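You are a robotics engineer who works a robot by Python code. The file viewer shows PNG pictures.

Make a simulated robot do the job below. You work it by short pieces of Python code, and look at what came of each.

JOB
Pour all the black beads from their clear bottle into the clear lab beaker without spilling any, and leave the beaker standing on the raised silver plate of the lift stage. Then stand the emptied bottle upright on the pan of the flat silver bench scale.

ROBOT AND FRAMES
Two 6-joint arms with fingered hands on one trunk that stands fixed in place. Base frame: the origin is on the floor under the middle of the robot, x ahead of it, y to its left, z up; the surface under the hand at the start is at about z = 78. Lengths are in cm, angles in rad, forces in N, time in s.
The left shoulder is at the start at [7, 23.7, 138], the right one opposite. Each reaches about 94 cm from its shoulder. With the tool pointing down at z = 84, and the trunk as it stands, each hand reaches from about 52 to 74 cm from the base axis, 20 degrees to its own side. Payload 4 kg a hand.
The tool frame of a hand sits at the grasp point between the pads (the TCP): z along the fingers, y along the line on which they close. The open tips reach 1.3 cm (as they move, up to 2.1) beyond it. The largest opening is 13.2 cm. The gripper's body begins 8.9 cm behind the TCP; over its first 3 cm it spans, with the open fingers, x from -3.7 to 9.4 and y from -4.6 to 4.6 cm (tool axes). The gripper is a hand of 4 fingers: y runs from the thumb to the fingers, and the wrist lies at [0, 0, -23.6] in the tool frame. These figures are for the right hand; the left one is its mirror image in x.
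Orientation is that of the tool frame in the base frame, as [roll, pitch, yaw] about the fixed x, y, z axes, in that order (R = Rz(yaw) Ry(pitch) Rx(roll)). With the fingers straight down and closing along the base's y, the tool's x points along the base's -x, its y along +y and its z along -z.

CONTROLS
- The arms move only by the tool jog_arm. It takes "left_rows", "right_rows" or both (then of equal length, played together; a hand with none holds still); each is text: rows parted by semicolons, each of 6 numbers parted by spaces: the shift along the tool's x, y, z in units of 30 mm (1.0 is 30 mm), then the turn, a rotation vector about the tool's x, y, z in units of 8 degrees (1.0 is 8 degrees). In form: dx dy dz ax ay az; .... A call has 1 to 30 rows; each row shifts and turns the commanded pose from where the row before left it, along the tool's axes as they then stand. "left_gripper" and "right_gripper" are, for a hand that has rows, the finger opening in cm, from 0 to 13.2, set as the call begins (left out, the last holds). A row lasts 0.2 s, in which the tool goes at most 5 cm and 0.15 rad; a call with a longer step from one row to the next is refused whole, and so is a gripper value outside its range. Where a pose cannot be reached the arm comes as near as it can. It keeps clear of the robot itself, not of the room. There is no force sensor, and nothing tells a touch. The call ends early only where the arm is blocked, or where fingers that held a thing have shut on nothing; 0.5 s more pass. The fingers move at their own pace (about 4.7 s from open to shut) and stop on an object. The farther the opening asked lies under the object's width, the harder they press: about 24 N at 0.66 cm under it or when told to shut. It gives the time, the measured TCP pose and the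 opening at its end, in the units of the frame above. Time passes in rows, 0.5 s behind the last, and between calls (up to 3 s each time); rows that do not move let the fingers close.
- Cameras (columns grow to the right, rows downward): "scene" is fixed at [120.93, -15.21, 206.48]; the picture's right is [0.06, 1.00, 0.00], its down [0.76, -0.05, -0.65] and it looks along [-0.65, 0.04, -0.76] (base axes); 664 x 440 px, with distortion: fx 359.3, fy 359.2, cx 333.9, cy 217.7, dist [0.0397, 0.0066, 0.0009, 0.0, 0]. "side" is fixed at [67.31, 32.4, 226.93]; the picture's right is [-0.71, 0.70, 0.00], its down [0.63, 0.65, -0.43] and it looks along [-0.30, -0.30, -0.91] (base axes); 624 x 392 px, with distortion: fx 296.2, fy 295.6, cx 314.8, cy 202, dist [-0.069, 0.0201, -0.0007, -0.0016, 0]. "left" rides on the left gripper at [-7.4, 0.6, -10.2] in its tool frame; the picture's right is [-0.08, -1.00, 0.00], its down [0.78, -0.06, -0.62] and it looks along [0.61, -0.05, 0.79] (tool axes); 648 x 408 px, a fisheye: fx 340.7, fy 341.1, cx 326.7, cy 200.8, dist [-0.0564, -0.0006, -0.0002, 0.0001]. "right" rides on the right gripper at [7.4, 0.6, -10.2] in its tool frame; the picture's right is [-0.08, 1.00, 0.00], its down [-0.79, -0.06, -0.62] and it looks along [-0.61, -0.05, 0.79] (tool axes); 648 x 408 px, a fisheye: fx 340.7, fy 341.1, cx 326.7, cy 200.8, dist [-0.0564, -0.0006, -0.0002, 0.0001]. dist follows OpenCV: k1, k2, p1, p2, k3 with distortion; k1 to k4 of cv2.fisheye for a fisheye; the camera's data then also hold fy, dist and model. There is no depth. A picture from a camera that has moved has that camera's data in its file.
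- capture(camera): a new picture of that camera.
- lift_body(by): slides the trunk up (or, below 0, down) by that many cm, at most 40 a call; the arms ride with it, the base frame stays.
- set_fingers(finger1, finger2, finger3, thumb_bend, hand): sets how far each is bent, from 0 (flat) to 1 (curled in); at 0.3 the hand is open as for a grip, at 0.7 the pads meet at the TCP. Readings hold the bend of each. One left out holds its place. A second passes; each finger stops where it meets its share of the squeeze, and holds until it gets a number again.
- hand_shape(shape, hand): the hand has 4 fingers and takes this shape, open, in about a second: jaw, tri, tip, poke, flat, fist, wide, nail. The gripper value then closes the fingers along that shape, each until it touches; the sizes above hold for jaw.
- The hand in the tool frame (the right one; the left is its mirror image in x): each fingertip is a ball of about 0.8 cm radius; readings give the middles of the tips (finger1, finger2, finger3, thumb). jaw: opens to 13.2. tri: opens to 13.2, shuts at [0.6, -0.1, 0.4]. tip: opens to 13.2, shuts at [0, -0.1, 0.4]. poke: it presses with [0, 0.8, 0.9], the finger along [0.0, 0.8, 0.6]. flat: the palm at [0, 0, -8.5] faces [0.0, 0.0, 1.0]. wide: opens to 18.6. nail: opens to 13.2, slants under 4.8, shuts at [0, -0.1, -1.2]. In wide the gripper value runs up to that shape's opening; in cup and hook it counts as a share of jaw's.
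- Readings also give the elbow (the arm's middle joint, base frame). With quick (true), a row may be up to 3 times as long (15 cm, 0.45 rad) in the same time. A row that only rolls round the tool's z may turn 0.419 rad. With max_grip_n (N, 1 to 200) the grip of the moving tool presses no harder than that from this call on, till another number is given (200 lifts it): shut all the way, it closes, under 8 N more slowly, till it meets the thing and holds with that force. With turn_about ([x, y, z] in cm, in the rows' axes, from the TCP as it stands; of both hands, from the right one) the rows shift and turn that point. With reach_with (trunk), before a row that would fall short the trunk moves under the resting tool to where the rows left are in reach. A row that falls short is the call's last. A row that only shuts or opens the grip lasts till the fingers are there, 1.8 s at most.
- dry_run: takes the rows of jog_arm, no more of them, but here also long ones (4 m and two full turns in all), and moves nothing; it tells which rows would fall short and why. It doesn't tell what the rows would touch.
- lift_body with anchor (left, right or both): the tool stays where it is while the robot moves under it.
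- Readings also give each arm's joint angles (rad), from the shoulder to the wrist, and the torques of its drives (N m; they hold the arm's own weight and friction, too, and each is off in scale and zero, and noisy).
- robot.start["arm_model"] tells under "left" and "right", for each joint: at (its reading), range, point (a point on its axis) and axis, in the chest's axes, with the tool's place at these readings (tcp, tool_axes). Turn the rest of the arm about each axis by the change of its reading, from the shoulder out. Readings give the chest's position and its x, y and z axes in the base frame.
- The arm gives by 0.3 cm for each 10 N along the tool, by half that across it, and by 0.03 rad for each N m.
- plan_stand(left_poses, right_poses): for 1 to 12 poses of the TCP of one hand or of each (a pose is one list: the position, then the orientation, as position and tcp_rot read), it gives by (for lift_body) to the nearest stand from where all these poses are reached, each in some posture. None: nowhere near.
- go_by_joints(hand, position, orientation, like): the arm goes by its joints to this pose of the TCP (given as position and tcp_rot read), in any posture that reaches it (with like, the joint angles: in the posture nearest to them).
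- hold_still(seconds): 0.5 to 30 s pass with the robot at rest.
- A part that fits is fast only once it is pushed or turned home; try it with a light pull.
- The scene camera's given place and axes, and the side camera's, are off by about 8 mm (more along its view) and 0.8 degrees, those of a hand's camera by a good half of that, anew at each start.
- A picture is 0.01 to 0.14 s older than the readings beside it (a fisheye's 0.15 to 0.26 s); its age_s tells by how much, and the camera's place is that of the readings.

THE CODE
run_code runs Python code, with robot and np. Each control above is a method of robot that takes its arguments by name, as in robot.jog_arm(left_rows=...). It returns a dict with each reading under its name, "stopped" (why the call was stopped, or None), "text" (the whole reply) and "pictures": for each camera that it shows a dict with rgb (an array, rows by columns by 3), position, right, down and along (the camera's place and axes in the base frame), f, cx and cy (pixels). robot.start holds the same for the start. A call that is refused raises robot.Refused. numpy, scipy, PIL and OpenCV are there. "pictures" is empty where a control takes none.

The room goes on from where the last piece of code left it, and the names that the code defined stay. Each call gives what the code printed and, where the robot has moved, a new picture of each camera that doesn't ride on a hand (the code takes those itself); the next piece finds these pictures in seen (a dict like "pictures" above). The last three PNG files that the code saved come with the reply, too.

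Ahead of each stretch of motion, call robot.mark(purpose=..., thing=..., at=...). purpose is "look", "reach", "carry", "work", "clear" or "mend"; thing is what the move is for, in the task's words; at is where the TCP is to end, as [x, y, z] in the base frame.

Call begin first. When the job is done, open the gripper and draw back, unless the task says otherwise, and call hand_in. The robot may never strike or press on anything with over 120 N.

Request:
begin()

```text
The code runs in /workdir/runs/start0.
time_s: 0.0
left_position: [42.4, 60.07, 147.24]
left_tcp_rot: [3.141, 0.0, 3.14]
left_gripper_width: 13.18
left_shape: jaw
left_bend: [0.3, 0.3, 0.3, 0.3]
left_fingertips: [[-2.19, 7.45, 0.5], [-0.06, 7.39, 0.55], [2.33, 7.41, 0.48], [0.01, -7.61, 0.38]]
left_joint angles: [-0.028, 2.32, 0.0, 1.243, -0.843, 1.765, -1.813]
left_joint torques: [9.72, 21.45, -0.71, -5.46, 0.04, 0.0, 0.01]
left_elbow: [10.74, 49.98, 162.29]
right_position: [35.74, -54.38, 147.24]
right_tcp_rot: [-3.141, 0.001, 3.141]
right_gripper_width: 13.16
right_shape: jaw
right_bend: [0.3, 0.3, 0.3, 0.3]
right_fingertips: [[2.34, 7.35, 0.5], [0.04, 7.42, 0.53], [-2.31, 7.31, 0.53], [0.03, -7.49, 0.44]]
right_joint angles: [0.311, 2.204, 0.0, 1.595, -0.932, 1.868, 1.59]
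right_joint torques: [4.12, 15.77, 0.71, -2.64, 0.1, 0.22, -0.13]
right_elbow: [3.55, -52.35, 159.17]
trunk travel left (down, up): [-86.2, 7.8]
chest position: [0.08, 0.01, 137.95]
chest axes: [[1.0, 0.0001, -0.0002], [-0.0001, 1.0, 0.0], [0.0002, 0.0, 1.0]]
at 0 s; pictures: scene, side
```

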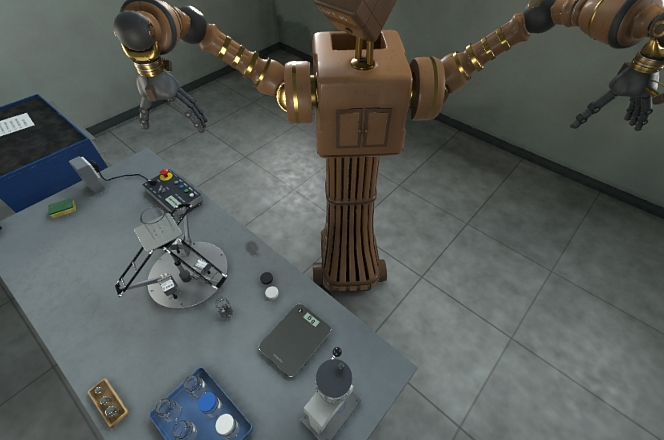

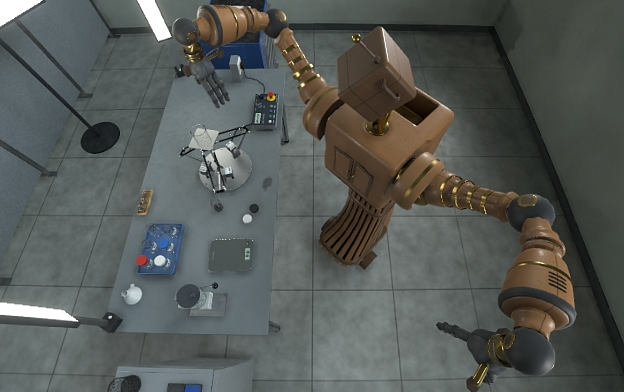

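```python
from PIL import Image
import cv2, json
print(robot.start.keys())
print(robot.start['arm_model'])
P=robot.start['pictures']
for k,v in P.items():
    print(k,{a:b for a,b in v.items() if a!='rgb'})
def crop(img,box,s,name):
    im=Image.fromarray(img).crop(box); im=im.resize((int(im.width*s),int(im.height*s)),Image.BICUBIC); im.save(name)
crop(P['scene']['rgb'],(90,170,370,400),4.5,'a.png')
crop(P['side']['rgb'],(120,90,300,330),5,'b.png')
```

```text
dict_keys(['stopped', 'text', 'time_s', 'left_position', 'left_tcp_rot', 'left_gripper_width', 'left_shape', 'left_bend', 'left_fingertips', 'left_joint angles', 'left_joint torques', 'left_elbow', 'right_position', 'right_tcp_rot', 'right_gripper_width', 'right_shape', 'right_bend', 'right_fingertips', 'right_joint angles', 'right_joint torques', 'right_elbow', 'trunk travel left (down, up)', 'chest position', 'chest axes', 'pictures', 'arm_model'])
{'left': {'at': [-0.0281, 2.31902, 0.0, 1.24337, -0.84247, 1.764, -1.81305], 'range': [[-1.15192, 2.96706], [-0.40143, 2.56563], [0.0, 0.0], [0.03491, 2.51327], [-2.86234, 2.86234], [-2.00713, 2.00713], [-3.00197, 3.00197]], 'point': [[6.97, 16.38, 0.03], [6.97, 23.67, 0.03], [7.17, 31.55, 7.34], [10.77, 49.94, 24.31], [20.24, 54.68, 28.46], [42.37, 60.16, 32.92], [42.37, 60.16, 27.42]], 'axis': [[0.0, -1.0, 0.0], [0.9996, 0.0, -0.0279], [0.0, 0.0, 0.0], [-0.0205, 0.6804, -0.7326], [-0.9526, -0.2357, -0.1923], [-0.2401, 0.9708, -0.0004], [-0.0004, 0.0003, 1.0]], 'slides': [False, False, False, False, False, False, False], 'tcp': [42.38, 60.15, 9.29], 'tool_axes': [[-1.0, -0.0002, -0.0004], [-0.0002, 1.0, -0.0003], [0.0004, -0.0003, -1.0]]}, 'right': {'at': [0.31067, 2.20383, 0.0, 1.59471, -0.93201, 1.8675, 1.59069], 'range': [[-1.15192, 2.96706], [-0.40143, 2.56563],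 [0.0, 0.0], [0.03491, 2.51327], [-2.86234, 2.86234], [-2.00713, 2.00713], [-3.00197, 3.00197]], 'point': [[6.97, -16.38, 0.03], [6.97, -23.67, 0.03], [5.02, -32.34, 6.08], [3.46, -52.57, 21.17], [13.41, -54.88, 26.15], [35.62, -54.43, 32.94], [35.62, -54.43, 27.44]], 'axis': [[0.0, -1.0, 0.0], [-0.9521, 0.0, -0.3059], [0.0, 0.0, 0.0], [-0.2466, 0.5916, 0.7676], [0.9561, 0.0193, 0.2923], [-0.0201, 0.9998, -0.0004], [-0.0001, -0.0004, -1.0]], 'slides': [False, False, False, False, False, False, False], 'tcp': [35.62, -54.44, 9.3], 'tool_axes': [[-1.0, -0.0001, 0.0001], [-0.0001, 1.0, -0.0004], [-0.0001, -0.0004, -1.0]]}}
scene {'position': array([120.93, -15.21, 206.48]), 'right': array([0.0609, 0.9981, 0.    ]), 'down': array([ 0.7603, -0.0464, -0.6479]), 'along': array([-0.6467,  0.0394, -0.7617]), 'f': 359.3, 'cx': 333.9, 'cy': 217.7, 'fy': 359.2, 'dist': array([0.0397, 0.0066, 0.0009, 0.    , 0.    ]), 'model': 'radial', 'age_s': 0.09}
right {'position': array([ 28.4 , -53.93, 157.46]), 'right': array([ 0.0766,  0.997 , -0.0013]), 'down': array([ 0.7851, -0.0595,  0.6165]), 'along': array([ 0.6147, -0.0483, -0.7874]), 'f': 340.7, 'cx': 326.7, 'cy': 200.8, 'fy': 341.1, 'dist': array([-0.0564, -0.0006, -0.0002,  0.0001]), 'model': 'fisheye', 'age_s': 0.211}
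left {'position': array([ 49.87,  60.75, 157.44]), 'right': array([ 7.75e-02, -9.97e-01, -1.00e-04]), 'down': array([-0.7852, -0.0611,  0.6163]), 'along': array([-0.6144, -0.0477, -0.7876]), 'f': 340.7, 'cx': 326.7, 'cy': 200.8, 'fy': 341.1, 'dist': array([-0.0564, -0.0006, -0.0002,  0.0001]), 'model': 'fisheye', 'age_s': 0.186}
side {'position': array([ 67.31,  32.4 , 226.93]), 'right': array([-0.7135,  0.7007,  0.    ]), 'down': array([ 0.6342,  0.6457, -0.4254]), 'along': array([-0.2981, -0.3035, -0.905 ]), 'f': 296.2, 'cx': 314.8, 'cy': 202.0, 'fy': 295.6, 'dist': array([-0.069 ,  0.0201, -0.0007, -0.0016,  0.    ]), 'model': 'radial', 'age_s': 0.103}
at 0 s; pictures: a.png, b.png
```

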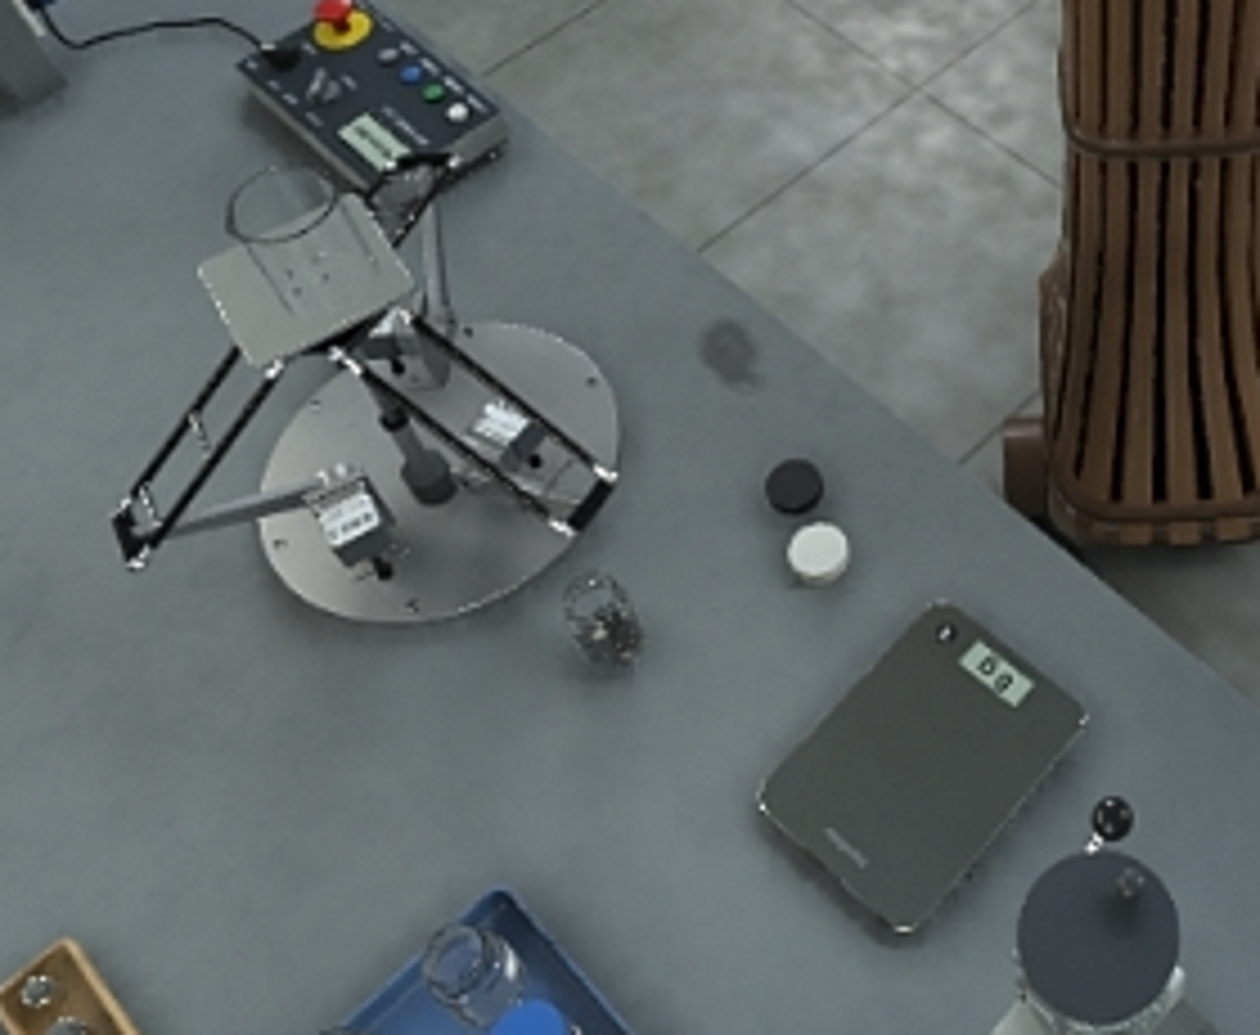

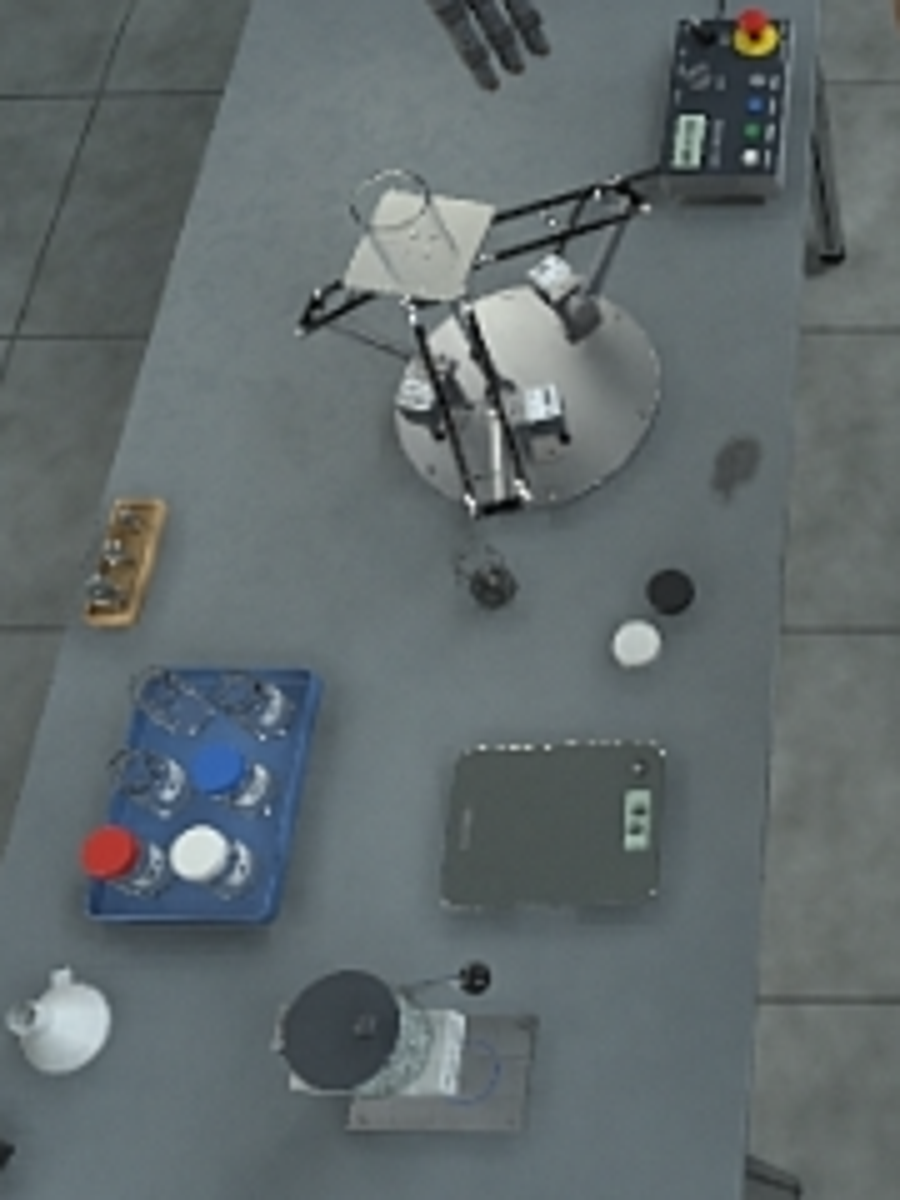

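```python
from scipy.spatial.transform import Rotation as Rot
def ray(c,u,v):
    K=np.array([[c['f'],0,c['cx']],[0,c['fy'],c['cy']],[0,0,1.]])
    p=np.array([[[u,v]]],float)
    if c['model']=='fisheye': n=cv2.fisheye.undistortPoints(p,K,np.array(c['dist'],float))[0,0]
    else: n=cv2.undistortPoints(p,K,np.array(c['dist'],float))[0,0]
    d=n[0]*np.array(c['right'])+n[1]*np.array(c['down'])+np.array(c['along'])
    return np.array(c['position'],float),d/np.linalg.norm(d)
def proj(c,X):
    X=np.atleast_2d(np.array(X,float))
    K=np.array([[c['f'],0,c['cx']],[0,c['fy'],c['cy']],[0,0,1.]])
    R=np.array([c['right'],c['down'],c['along']],float)
    Y=(X-np.array(c['position']))@R.T
    if c['model']=='fisheye':
        r=np.hypot(Y[:,0],Y[:,1]); th=np.arctan2(r,Y[:,2]); k=c['dist']
        td=th*(1+k[0]*th**2+k[1]*th**4+k[2]*th**6+k[3]*th**8)
        return np.stack([c['f']*td*Y[:,0]/np.maximum(r,1e-9)+c['cx'],c['fy']*td*Y[:,1]/np.maximum(r,1e-9)+c['cy']],1)
    return cv2.projectPoints(Y,np.zeros(3),np.zeros(3),K,np.array(c['dist'],float))[0][:,0]
def onz(c,u,v,z):
    o,d=ray(c,u,v); return o+d*(z-o[2])/d[2]
def tri(*obs):
    A=np.zeros((3,3));b=np.zeros(3);L=[]
    for c,u,v in obs:
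        o,d=ray(c,u,v);M=np.eye(3)-np.outer(d,d);A+=M;b+=M@o;L.append((o,M))
    X=np.linalg.solve(A,b); return X.round(2),[round(float(np.linalg.norm(M@(X-o))),2) for o,M in L]
S=P['scene'];D=P['side']
def a(x,y): return (S,90+x/4.5-.5,170+y/4.5-.5)
def b(x,y): return (D,120+x/5-.5,90+y/5-.5)
print('black cap',tri(a(794,483),b(671,591)))
print('white cap',tri(a(818,548),b(637,643)))
print('beaker rim',tri(a(281,204),b(391,199)))
print('beads',tri(a(612,640),b(492,586)))
print('estop',tri(a(333,10),b(753,22)))
print('scale button',tri(a(946,633),b(641,768)))
print('stain',tri(a(730,350),b(737,463)))
for n,p,q in [('p1',(198,268),(386,190)),('p2',(357,193),(496,205)),('p3',(416,286),(460,300)),('p4',(255,369),(343,286))]:
    print(n,tri(a(*p),b(*q)))
for n,p,q in [('s1',(937,598),(665,742)),('s2',(1090,717),(660,903)),('s3',(904,937),(440,908)),('s4',(755,803),(460,745))]:
    print(n,tri(a(*p),b(*q)))
Image.fromarray(P['right']['rgb']).resize((1296,816)).save('c.png')
crop(S['rgb'],(120,195,200,265),12,'a.png')
crop(S['rgb'],(200,285,250,330),18,'b.png')
```

```text
black cap (array([ 45.11, -37.11,  82.41]), [0.56, 0.56])
white cap (array([ 51.62, -34.76,  82.54]), [0.41, 0.41])
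beaker rim (array([ 44.6 , -66.43, 121.51]), [0.47, 0.47])
beads (array([ 58.66, -51.22,  82.02]), [0.4, 0.4])
estop (array([-10.69, -87.12,  90.01]), [0.65, 0.65])
scale button (array([ 59.99, -23.86,  82.28]), [0.42, 0.42])
stain (array([ 29.77, -44.25,  81.84]), [0.41, 0.41])
p1 (array([ 42.36, -76.22, 112.44]), [0.49, 0.49])
p2 (array([ 35.86, -66.46, 112.78]), [0.39, 0.39])
p3 (array([ 44.81, -60.36, 112.13]), [0.48, 0.48])
p4 (array([ 51.89, -69.56, 112.46]), [0.58, 0.58])
s1 (array([ 56.38, -24.66,  81.43]), [0.45, 0.45])
s2 (array([ 67.35, -12.32,  80.92]), [0.52, 0.52])
s3 (array([ 83.36, -26.79,  81.87]), [0.51, 0.51])
s4 (array([ 72.17, -39.04,  80.97]), [0.06, 0.06])
at 0 s; pictures: c.png, a.png, b.png
```

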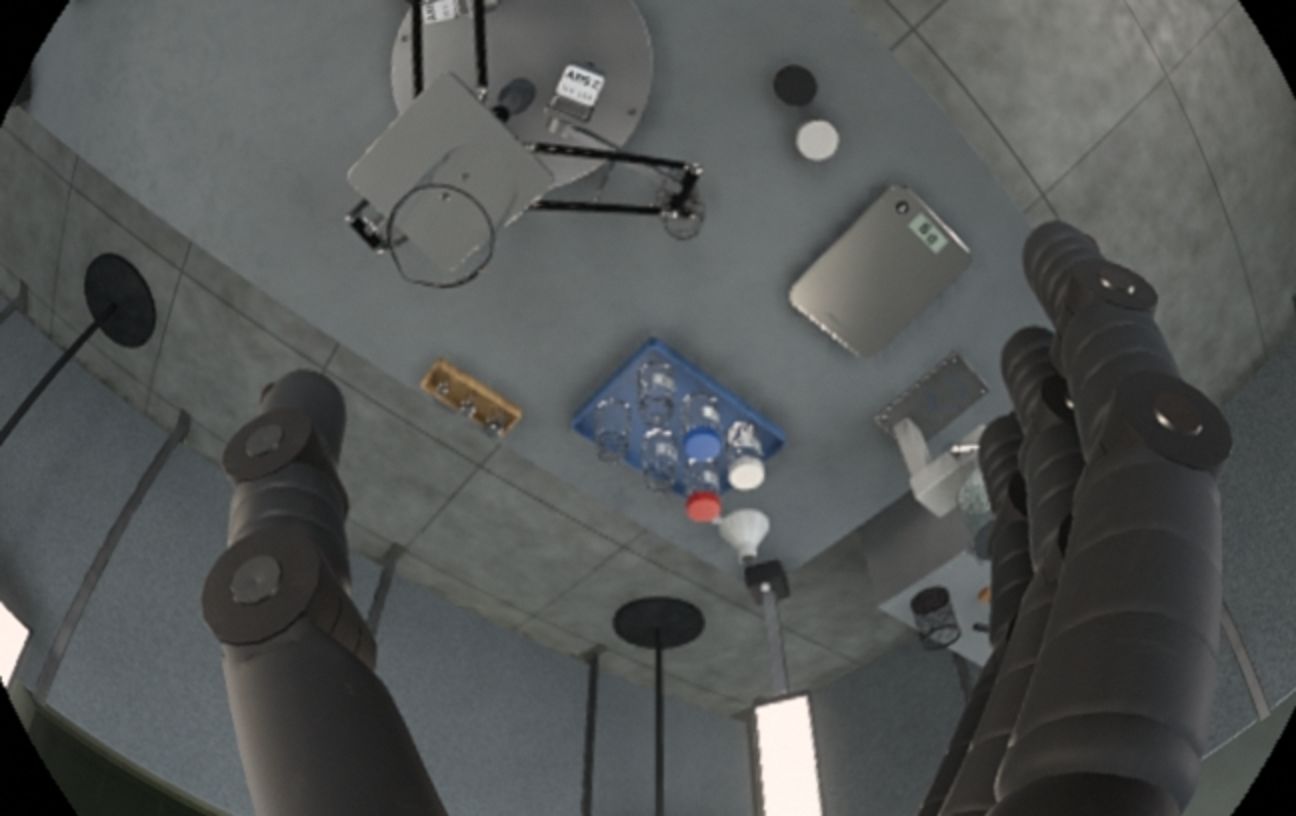

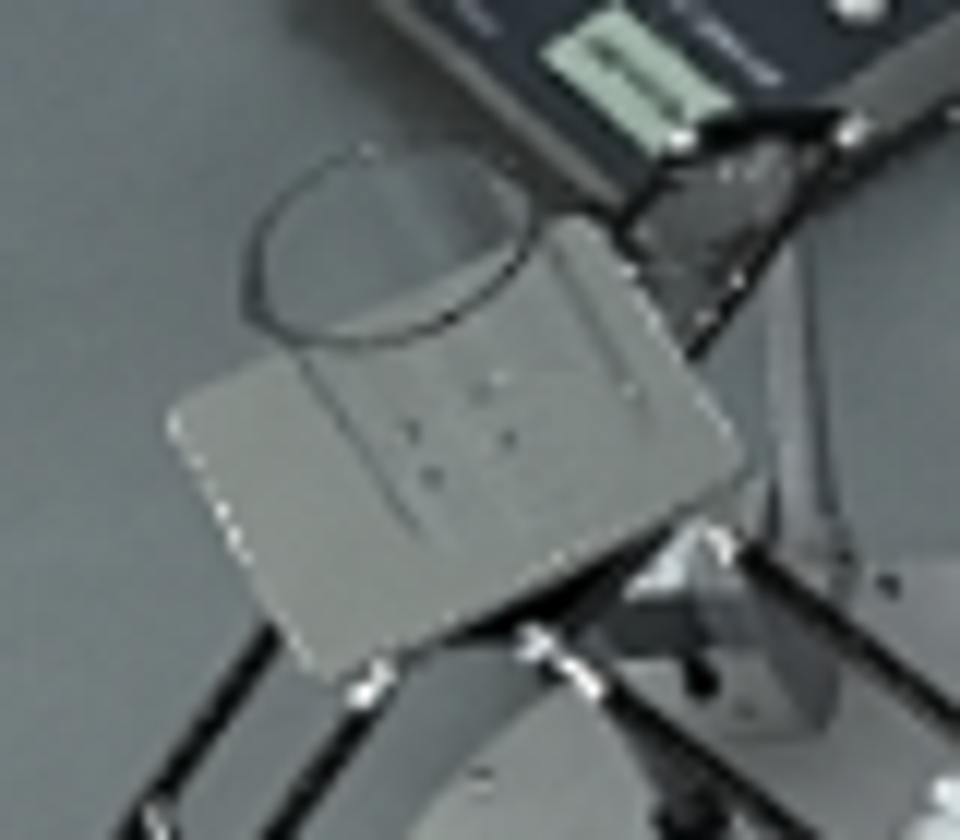

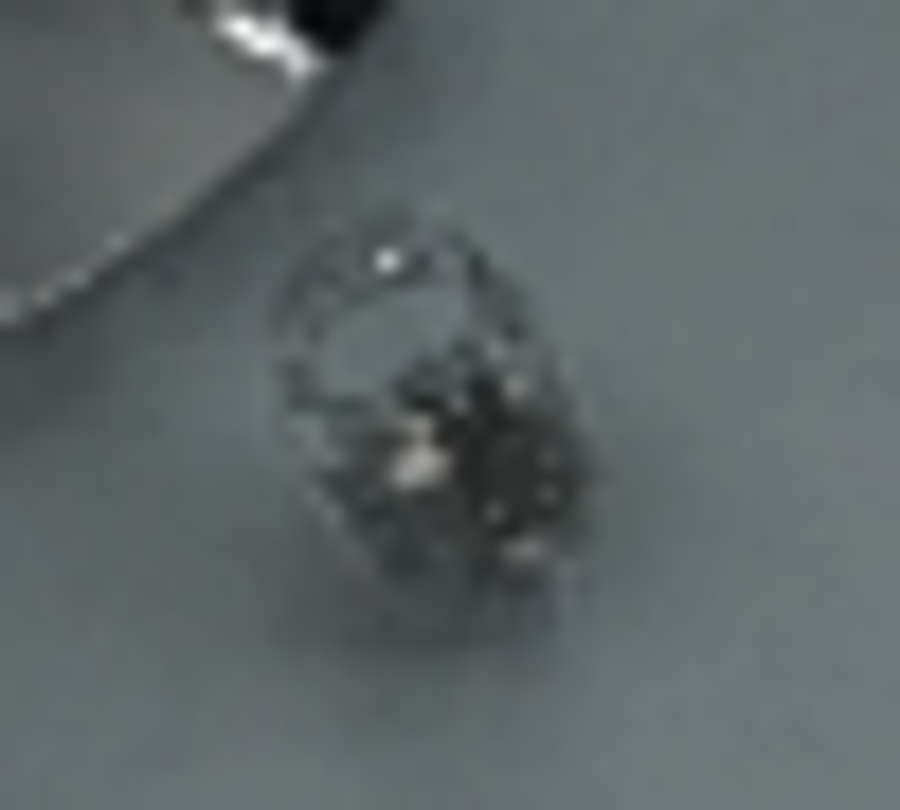

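```python
def cap(cam,n=1):
    L=[robot.capture(camera=cam)['pictures'][cam] for i in range(n)]
    c=dict(L[-1]); c['rgb']=np.mean([l['rgb'].astype(float) for l in L],0).round().astype(np.uint8)
    if n>1: print(cam,'noise',np.std(L[0]['rgb'].astype(float)-L[1]['rgb']))
    return c
R0=cap('right',4); S0=cap('scene',4); D0=cap('side',4)
print(robot.capture(camera='right')['text'])
def cropg(img,box,s,name,step=10,gain=None,pts=None):
    im=Image.fromarray(img).crop(box); im=im.resize((int(im.width*s),int(im.height*s)),Image.BICUBIC)
    A=np.array(im)
    if gain:
        A=A.astype(float); lo,hi=np.percentile(A,[.5,99.5]); A=np.clip((A-lo)/(hi-lo)*255,0,255).astype(np.uint8)
    A=np.ascontiguousarray(A)
    for u in range((box[0]+step-1)//step*step,box[2],step):
        x=int((u-box[0]+.5)*s); cv2.line(A,(x,0),(x,8),(255,255,0),1); cv2.putText(A,str(u),(x-12,22),0,.4,(255,255,0),1)
    for v in range((box[1]+step-1)//step*step,box[3],step):
        y=int((v-box[1]+.5)*s); cv2.line(A,(0,y),(8,y),(255,255,0),1); cv2.putText(A,str(v),(10,y+4),0,.4,(255,255,0),1)
    if pts is not None:
        for u,v in pts:
            cv2.circle(A,(int((u-box[0]+.5)*s),int((v-box[1]+.5)*s)),1,(255,0,0),-1)
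    Image.fromarray(A).save(name)
cropg(R0['rgb'],(160,0,380,160),6,'a.png')
cropg(R0['rgb'],(310,15,500,190),6,'b.png')
cropg(D0['rgb'],(170,110,280,230),9,'c.png')
```

```text
right noise 2.399042768309315
scene noise 1.1394438439444239
side noise 1.1378901178292307
taken
at 0 s; pictures: a.png, b.png, c.png
```

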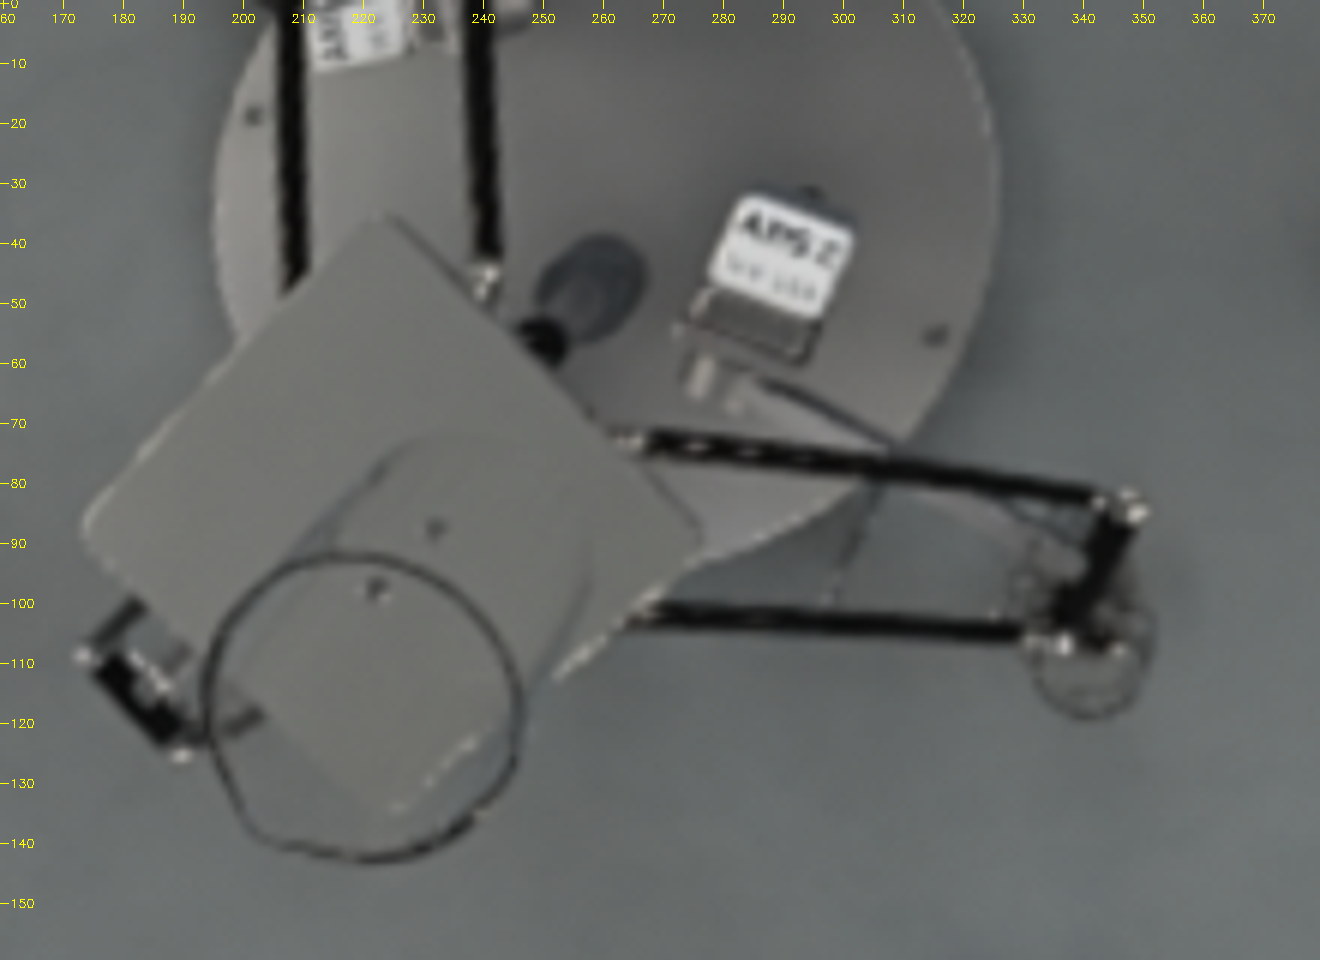

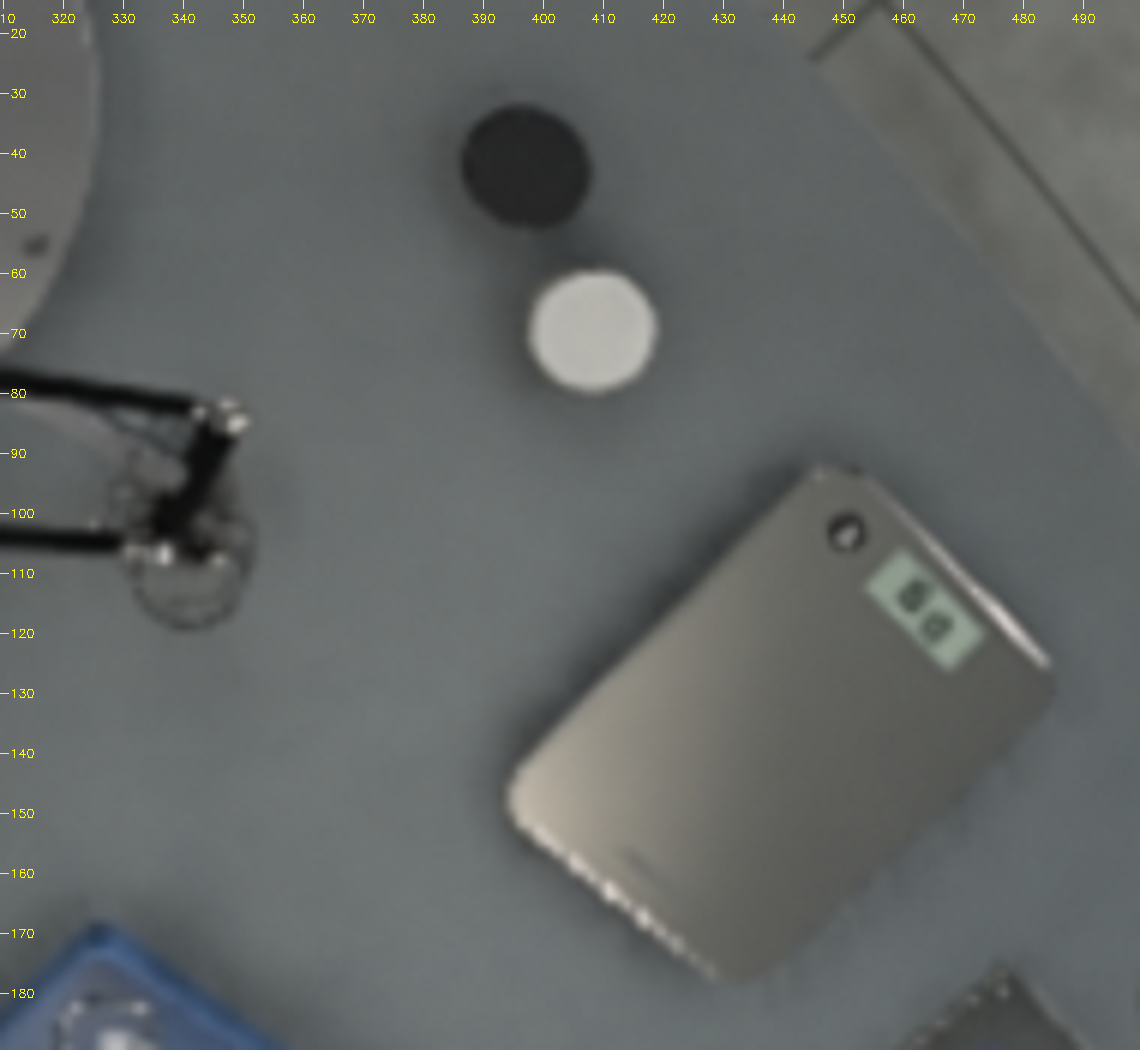

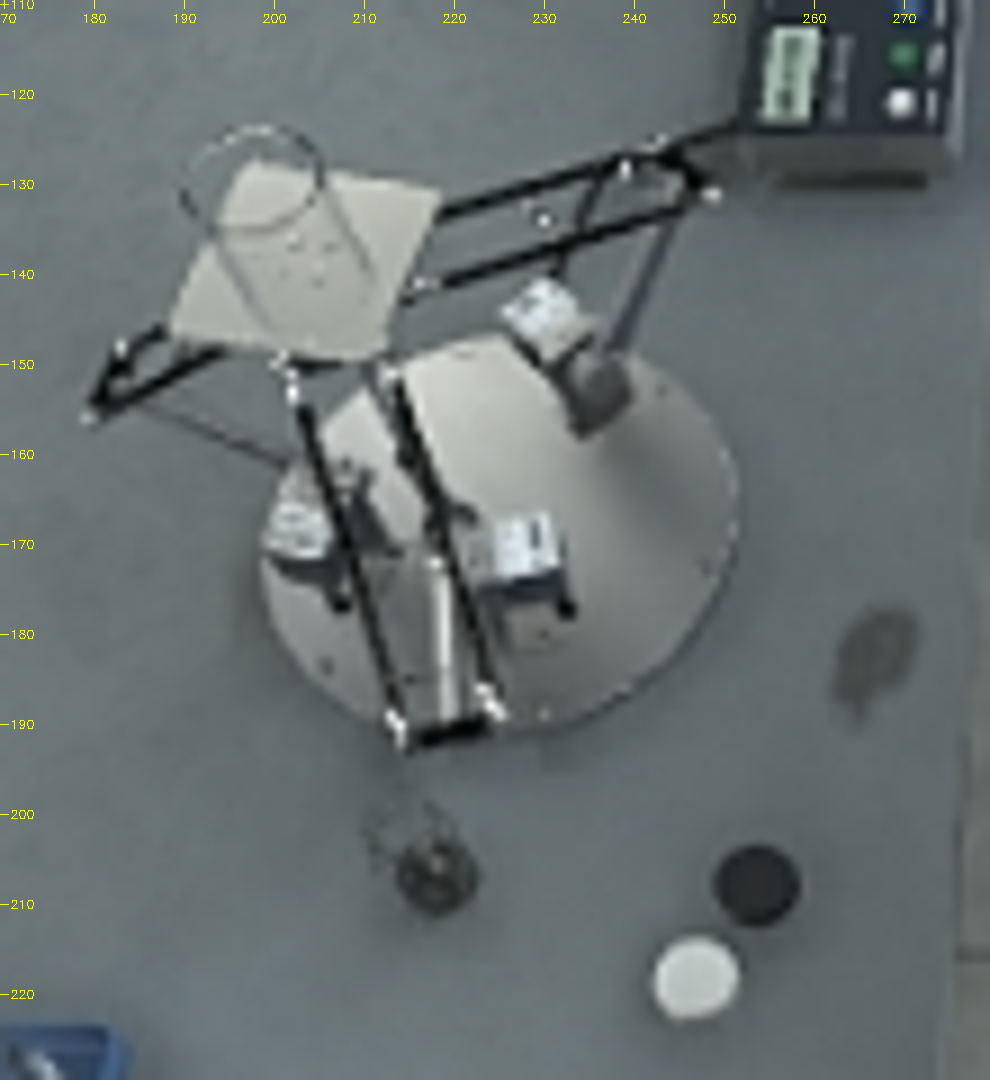

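```python
def Rm(e): return Rot.from_euler('xyz',e).as_matrix()
st=robot.start
tipsR=np.array(st['right_position'])+np.array(st['right_fingertips'])@Rm(st['right_tcp_rot']).T
tipsL=np.array(st['left_position'])+np.array(st['left_fingertips'])@Rm(st['left_tcp_rot']).T
print(proj(S0,tipsR),proj(S0,tipsL),proj(D0,tipsR),proj(D0,tipsL))
def mont(names,out,cols=2):
    I=[Image.open(n) for n in names]; w=max(i.width for i in I);h=max(i.height for i in I)
    M=Image.new('RGB',(w*cols,h*((len(I)+cols-1)//cols)))
    for k,i in enumerate(I): M.paste(i,((k%cols)*w,(k//cols)*h))
    M.save(out)
cropg(S0['rgb'],(130,90,220,145),8,'/tmp/1.bmp',pts=proj(S0,tipsR))
cropg(S0['rgb'],(564,90,654,145),8,'/tmp/2.bmp',pts=proj(S0,tipsL))
cropg(D0['rgb'],(160,60,250,115),8,'/tmp/3.bmp',pts=proj(D0,tipsR))
cropg(D0['rgb'],(420,305,510,360),8,'/tmp/4.bmp',pts=proj(D0,tipsL))
mont([f'/tmp/{i}.bmp' for i in (1,2,3,4)],'a.png')
cropg(S0['rgb'],(140,230,345,440),6,'b.png')
cropg(D0['rgb'],(120,185,265,310),8,'c.png')
```

```text
[[200.73210885 123.14930402]
 [199.55378407 128.1931673 ]
 [197.59005155 133.42496129]
 [142.97702284 129.43045328]] [[627.77232015 130.56991174]
 [622.7010933  125.98199606]
 [617.81623466 120.57604969]
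 [566.35105894 128.11952688]] [[228.52866056  96.25709991]
 [223.59009354  99.75157588]
 [218.16394414 103.04639644]
 [200.28229262  79.08755924]] [[482.95754229 376.50558546]
 [487.40964033 369.2660583 ]
 [492.86097785 361.59457918]
 [439.29255821 323.83461999]]
at 0 s; pictures: a.png, b.png, c.png
```

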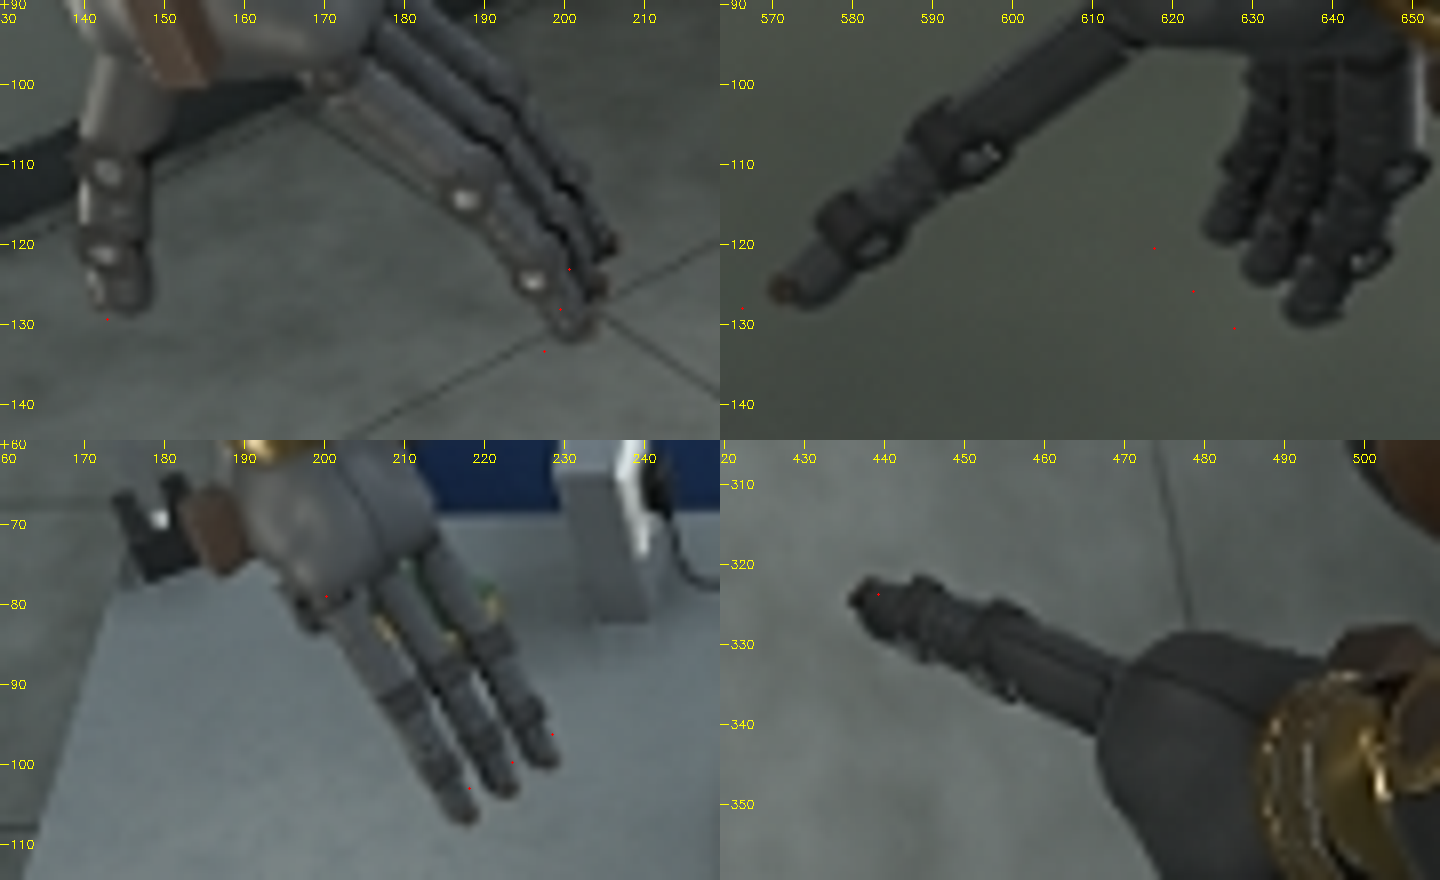

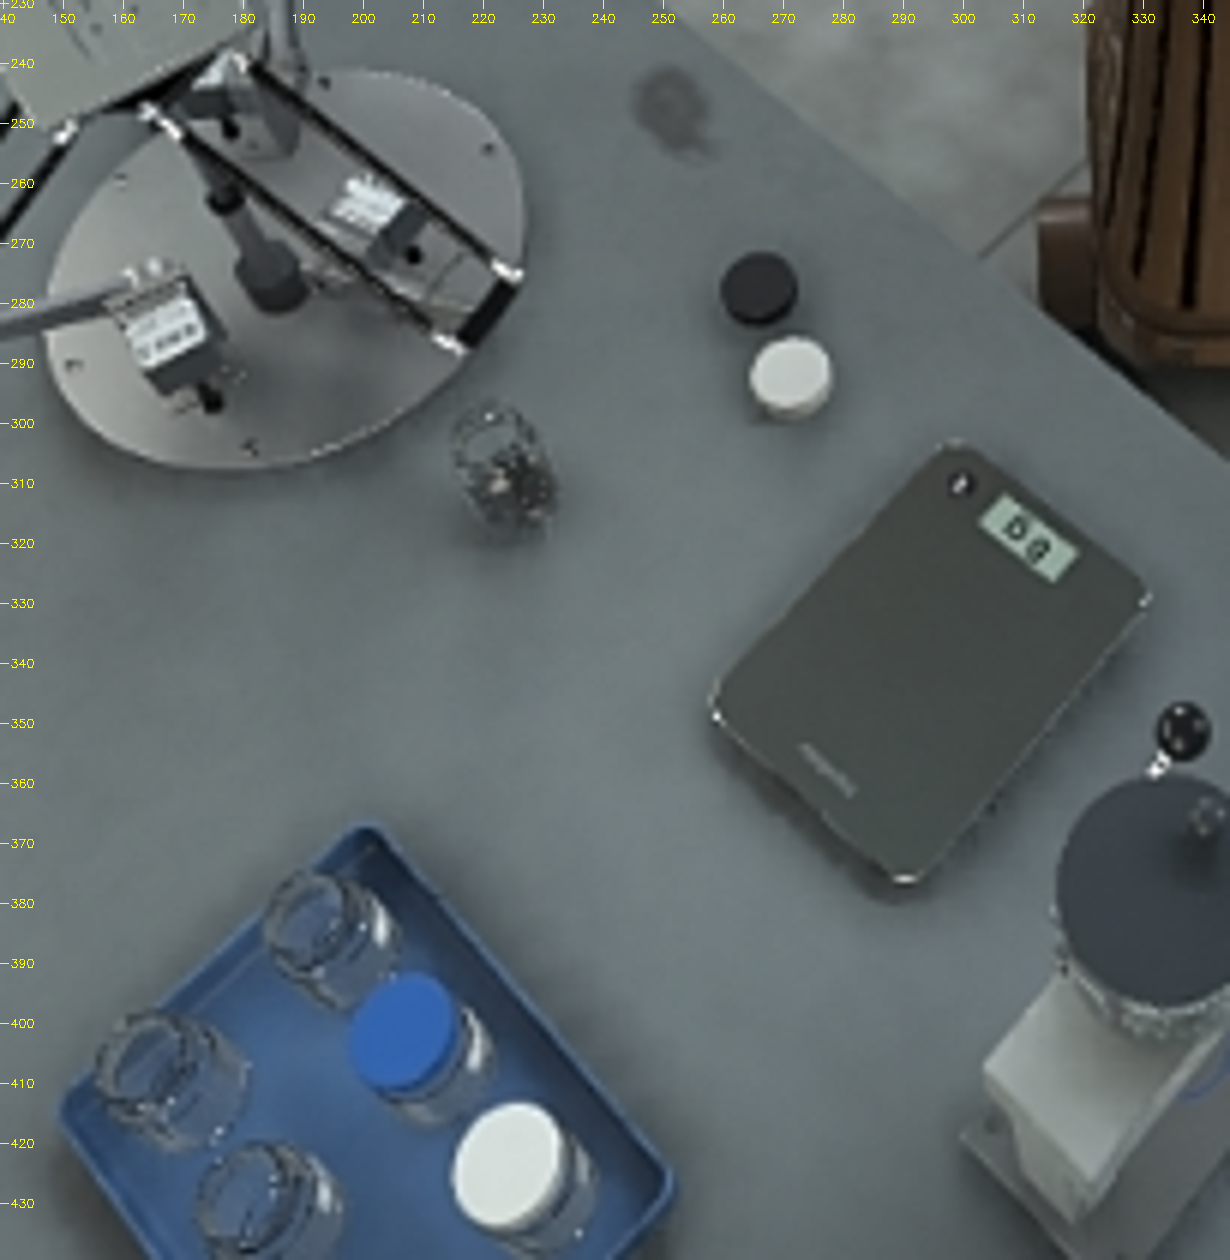

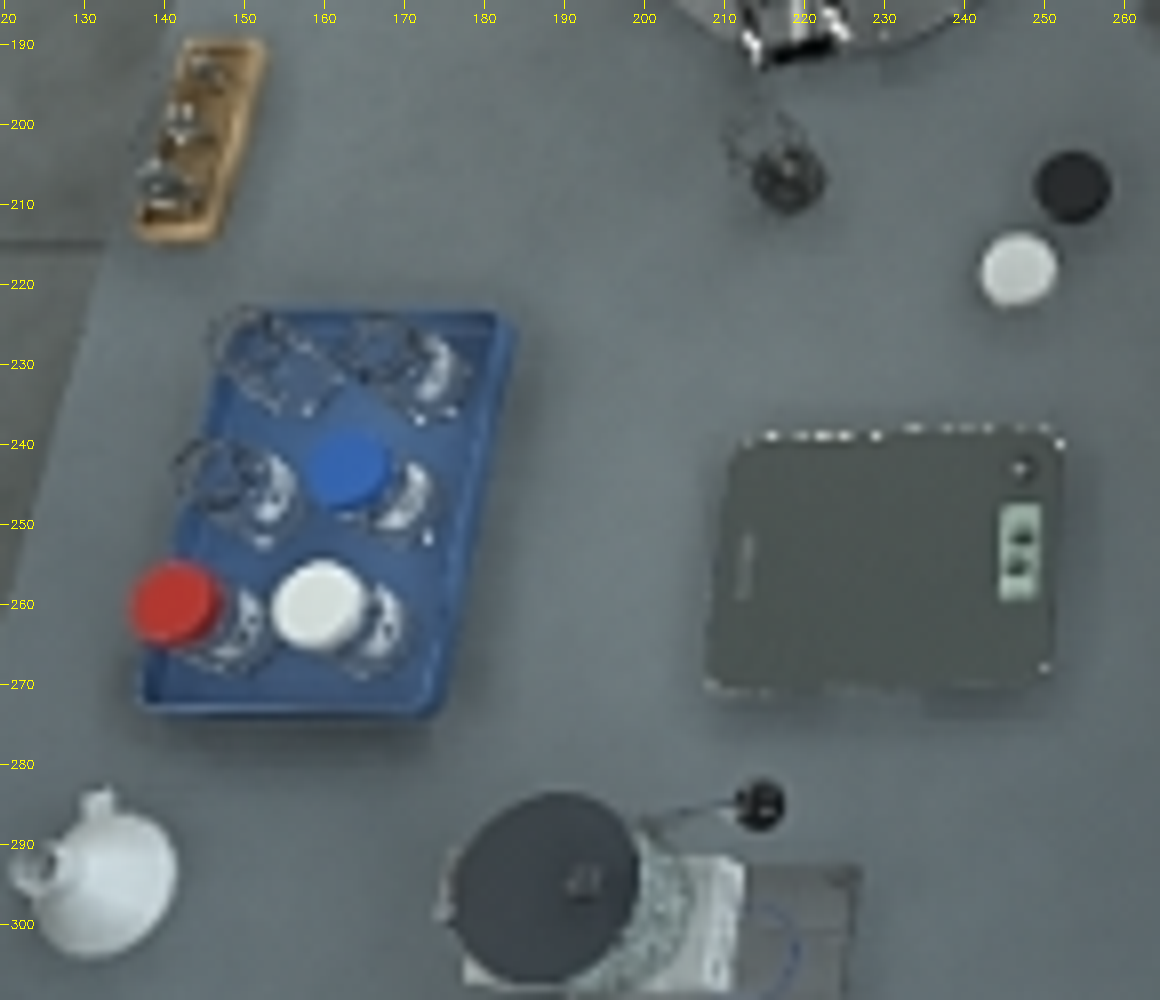

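```python
from scipy.optimize import least_squares
def cv_(o,s): return lambda x,y:(o[0]+x/s-.5,o[1]+y/s-.5)
sb=cv_((140,230),6); d1=cv_((170,110),9); d2=cv_((120,185),8); rb=cv_((310,15),6); ra=cv_((160,0),6); r2=cv_((0,0),2); sa=cv_((120,195),12)
cams={'S':S0,'D':D0,'R0':R0}
OBS={
'bcap':{'S':sb(759,285),'D':d1(756,883),'R0':rb(527,166)},
'wcap':{'S':sb(791,372),'D':d1(695,976),'R0':rb(593,332)},
'btn':{'S':sb(961,484),'D':d2(1023,468),'R0':rb(846,532)},
'lcd':{'S':sb(1029,538),'D':d2(1020,552),'R0':rb(925,611)},
'blue':{'S':sb(402,1031),'D':d2(347,466),'R0':r2(702,446)},
'white':{'S':sb(507,1165),'D':d2(315,604),'R0':r2(746,475)},
'red':{'D':d2(171,603),'R0':r2(703,510)},
'label':{'S':sb(368,203),'D':d1(524,546),'R0':ra(781,255)},
'scr1':{'S':sb(489,148),'D':d1(707,567)},
'scr2':{'S':sb(325,82),'D':d1(662,390)},
'scr3':{'S':sb(250,447),'D':d1(326,666)},
'scr4':{'S':sb(121,177),'R0':ra(253,116)},
'stain':{'S':sb(671,106),'D':d1(877,655)},
'p1':{'S':sa(160,410),'D':d1(243,158),'R0':ra(72,528)},
'p2':{'S':sa(585,203),'D':d1(445,190),'R0':ra(382,203)},
'p3':{'S':sa(752,465),'D':d1(380,363),'R0':ra(715,540)},
'p4':{'S':sa(320,688),'D':d1(163,335),'R0':ra(385,824)},
'rim':{'S':sa(392,244),'D':d1(253,178),'R0':ra(363,707)},
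}
FIX=[('S',tipsR[0],(203.5,119.5)),('S',tipsR[1],(202.3,124.3)),('S',tipsR[2],(200.8,129.3)),('S',tipsR[3],(145,125.5)),
('S',tipsL[0],(637.5,127)),('S',tipsL[1],(632,122)),('S',tipsL[2],(627,116.8)),('S',tipsL[3],(574,124.8)),
('D',tipsR[0],(227,98)),('D',tipsR[1],(222,102)),('D',tipsR[2],(216.8,105.2)),('D',tipsR[3],(198.8,81.3)),('D',tipsL[3],(439.5,325.8))]
def corr(c,p):
    R=np.array([c['right'],c['down'],c['along']],float).T
    U,_,V=np.linalg.svd(R);R=U@V
    c2=dict(c); c2['position']=np.array(c['position'])+R@p[:3]; R2=R@Rot.from_rotvec(p[3:]).as_matrix()
    c2['right'],c2['down'],c2['along']=R2.T; return c2
def BA(zpri={'stain':(78,.6)}):
    names=list(OBS); X0=np.array([tri(*[(cams[k],*uv) for k,uv in OBS[n].items()])[0] for n in names])
    def unpack(x):
        p={'S':x[:6],'D':x[6:12],'R':x[12:18]}
        return p,{k:corr(c,p[k[0]]) for k,c in cams.items()},x[18:].reshape(-1,3)
    def f(x):
        p,C,X=unpack(x); r=[]
        for n,Xi in zip(names,X):
            for k,uv in OBS[n].items(): r+=list((proj(C[k],Xi)[0]-uv)/(.6 if k[0]=='R' else .35))
            if n in zpri: r.append((Xi[2]-zpri[n][0])/zpri[n][1])
        for k,Xi,uv in FIX: r+=list((proj(C[k],Xi)[0]-uv)/(.8 if k[0]!='R' else 4))
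        for k in 'SD': r+=list(p[k][:3]/[.6,.6,1.])+list(p[k][3:]/.01)
        r+=list(p['R'][:3]/.35)+list(p['R'][3:]/.006)
        return np.array(r)
    s=least_squares(f,np.r_[np.zeros(18),X0.ravel()])
    p,C,X=unpack(s.x); print('rms',np.sqrt(np.mean(s.fun**2)),'max',abs(s.fun).max())
    for k in p: print(k,p[k].round(3))
    return p,C,dict(zip(names,X))
CP,C,PT=BA()
for n in PT: print(n,PT[n].round(2))
```

```text
rms 0.4731323003194859 max 1.6760872221270315
S [-0.423  0.07   0.981 -0.007 -0.006 -0.002]
D [ 0.473  0.009  0.289  0.006 -0.002  0.005]
R [-0.143 -0.328  0.525  0.004  0.    -0.002]
bcap [ 43.88 -39.14  79.14]
wcap [ 50.69 -36.61  79.61]
btn [ 59.34 -25.41  79.93]
lcd [ 63.06 -21.24  79.78]
blue [ 90.13 -52.31  87.28]
white [ 96.31 -46.23  87.21]
red [102.77 -52.5   87.42]
label [ 41.01 -62.94  87.26]
scr1 [ 31.99 -58.57  79.68]
scr2 [ 25.61 -71.06  79.95]
scr3 [ 53.93 -70.13  79.67]
scr4 [ 32.99 -83.37  79.98]
stain [ 28.04 -46.6   78.16]
p1 [ 40.9  -79.13 109.99]
p2 [ 34.1  -69.07 110.22]
p3 [ 43.85 -62.32 109.95]
p4 [ 50.75 -72.23 109.88]
rim [ 43.46 -68.54 119.43]
at 0 s; pictures: none, as the robot has not moved
```

```python
sc=cv_((200,285),18)
print('mouth',tri((C['S'],*sc(385,325)),(C['D'],*d1(405,828)),(C['R0'],*ra(1088,665))))
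print('beads',tri((C['S'],*sc(470,490)),(C['D'],*d1(437,877))))
print('elbowA',tri((C['S'],*sb(513,274)),(C['D'],*d1(497,714)),(C['R0'],*ra(1130,503))))
print('elbowB',tri((C['S'],*sb(457,350)),(C['D'],*d1(402,742)),(C['R0'],*ra(1063,642))))
for p in [(205,700),(521,710),(350,553),(380,860),(255,840)]:
    X=onz(C['R0'],*ra(*p),119.43); print(X.round(2),np.linalg.norm(X-PT['rim']).round(2))
for p in [(955,436),(1158,600),(905,890),(703,708)]:
    print('scale',onz(C['S'],*sb(*p),79.9).round(1))
print('knob',tri((C['S'],*sb(1183,731)),(C['D'],*d2(760,805))))
print('hopper',tri((C['S'],*sb(1165,888)),(C['D'],*d2(545,886))))
print('tray',tri((C['S'],*sb(370,823)),(C['D'],*d2(508,312)),(C['R0'],*rb(100,922))))
print('tray2',tri((C['S'],*sb(680,1185)),(C['D'],*d2(432,712))))
for p in [(147,148),(417,367),(0,225),(102,439)]: print('table',onz(C['S'],*p,78).round(1))
def circ(c,r,n=40):
    t=np.linspace(0,2*np.pi,n,endpoint=False); return np.array(c)+np.c_[r*np.cos(t),r*np.sin(t),0*t]
def show_b(x,y,h,r,rm):
    M=np.r_[circ([x,y,78],r),circ([x,y,78+h],rm)]
    cropg(S0['rgb'],(205,290,245,330),16,'/tmp/1.bmp',gain=1,pts=proj(C['S'],M))
    cropg(D0['rgb'],(200,188,232,220),20,'/tmp/2.bmp',gain=1,pts=proj(C['D'],M))
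    cropg(R0['rgb'],(320,82,360,122),16,'/tmp/3.bmp',gain=1,pts=proj(C['R0'],M))
    mont([f'/tmp/{i}.bmp' for i in (1,2,3)],'a.png',3)
show_b(57.8,-53.7,7,2.5,2)
```

```text
mouth (array([ 57.75, -53.22,  86.28]), [0.06, 0.18, 0.15])
beads (array([ 57.8 , -53.27,  79.08]), [0.05, 0.05])
elbowA (array([ 49.79, -51.69,  91.87]), [0.04, 0.11, 0.1])
elbowB (array([ 54.77, -54.22,  91.77]), [0.01, 0.1, 0.11])
[ 42.77 -72.01 119.43] 3.54
[ 43.97 -65.13 119.43] 3.44
[ 40.05 -68.05 119.43] 3.44
[ 47.05 -68.93 119.43] 3.61
[ 46.21 -71.71 119.43] 4.2
scale [ 56.  -25.8  79.9]
scale [ 67.5 -13.5  79.9]
scale [ 83.  -28.3  79.9]
scale [ 72.3 -40.3  79.9]
knob (array([ 82.33, -12.99,  99.51]), [0.01, 0.01])
hopper (array([ 91.61, -14.44, 107.18]), [0.11, 0.11])
tray (array([ 77.35, -58.3 ,  79.65]), [0.13, 0.21, 0.3])
tray2 (array([ 96.26, -39.32,  79.61]), [0.03, 0.03])
table [ -42.5 -109.5   78. ]
table [81.3 14.6 78. ]
table [   8.8 -157.7   78. ]
table [ 95.6 -84.2  78. ]
at 0 s; pictures: a.png
```

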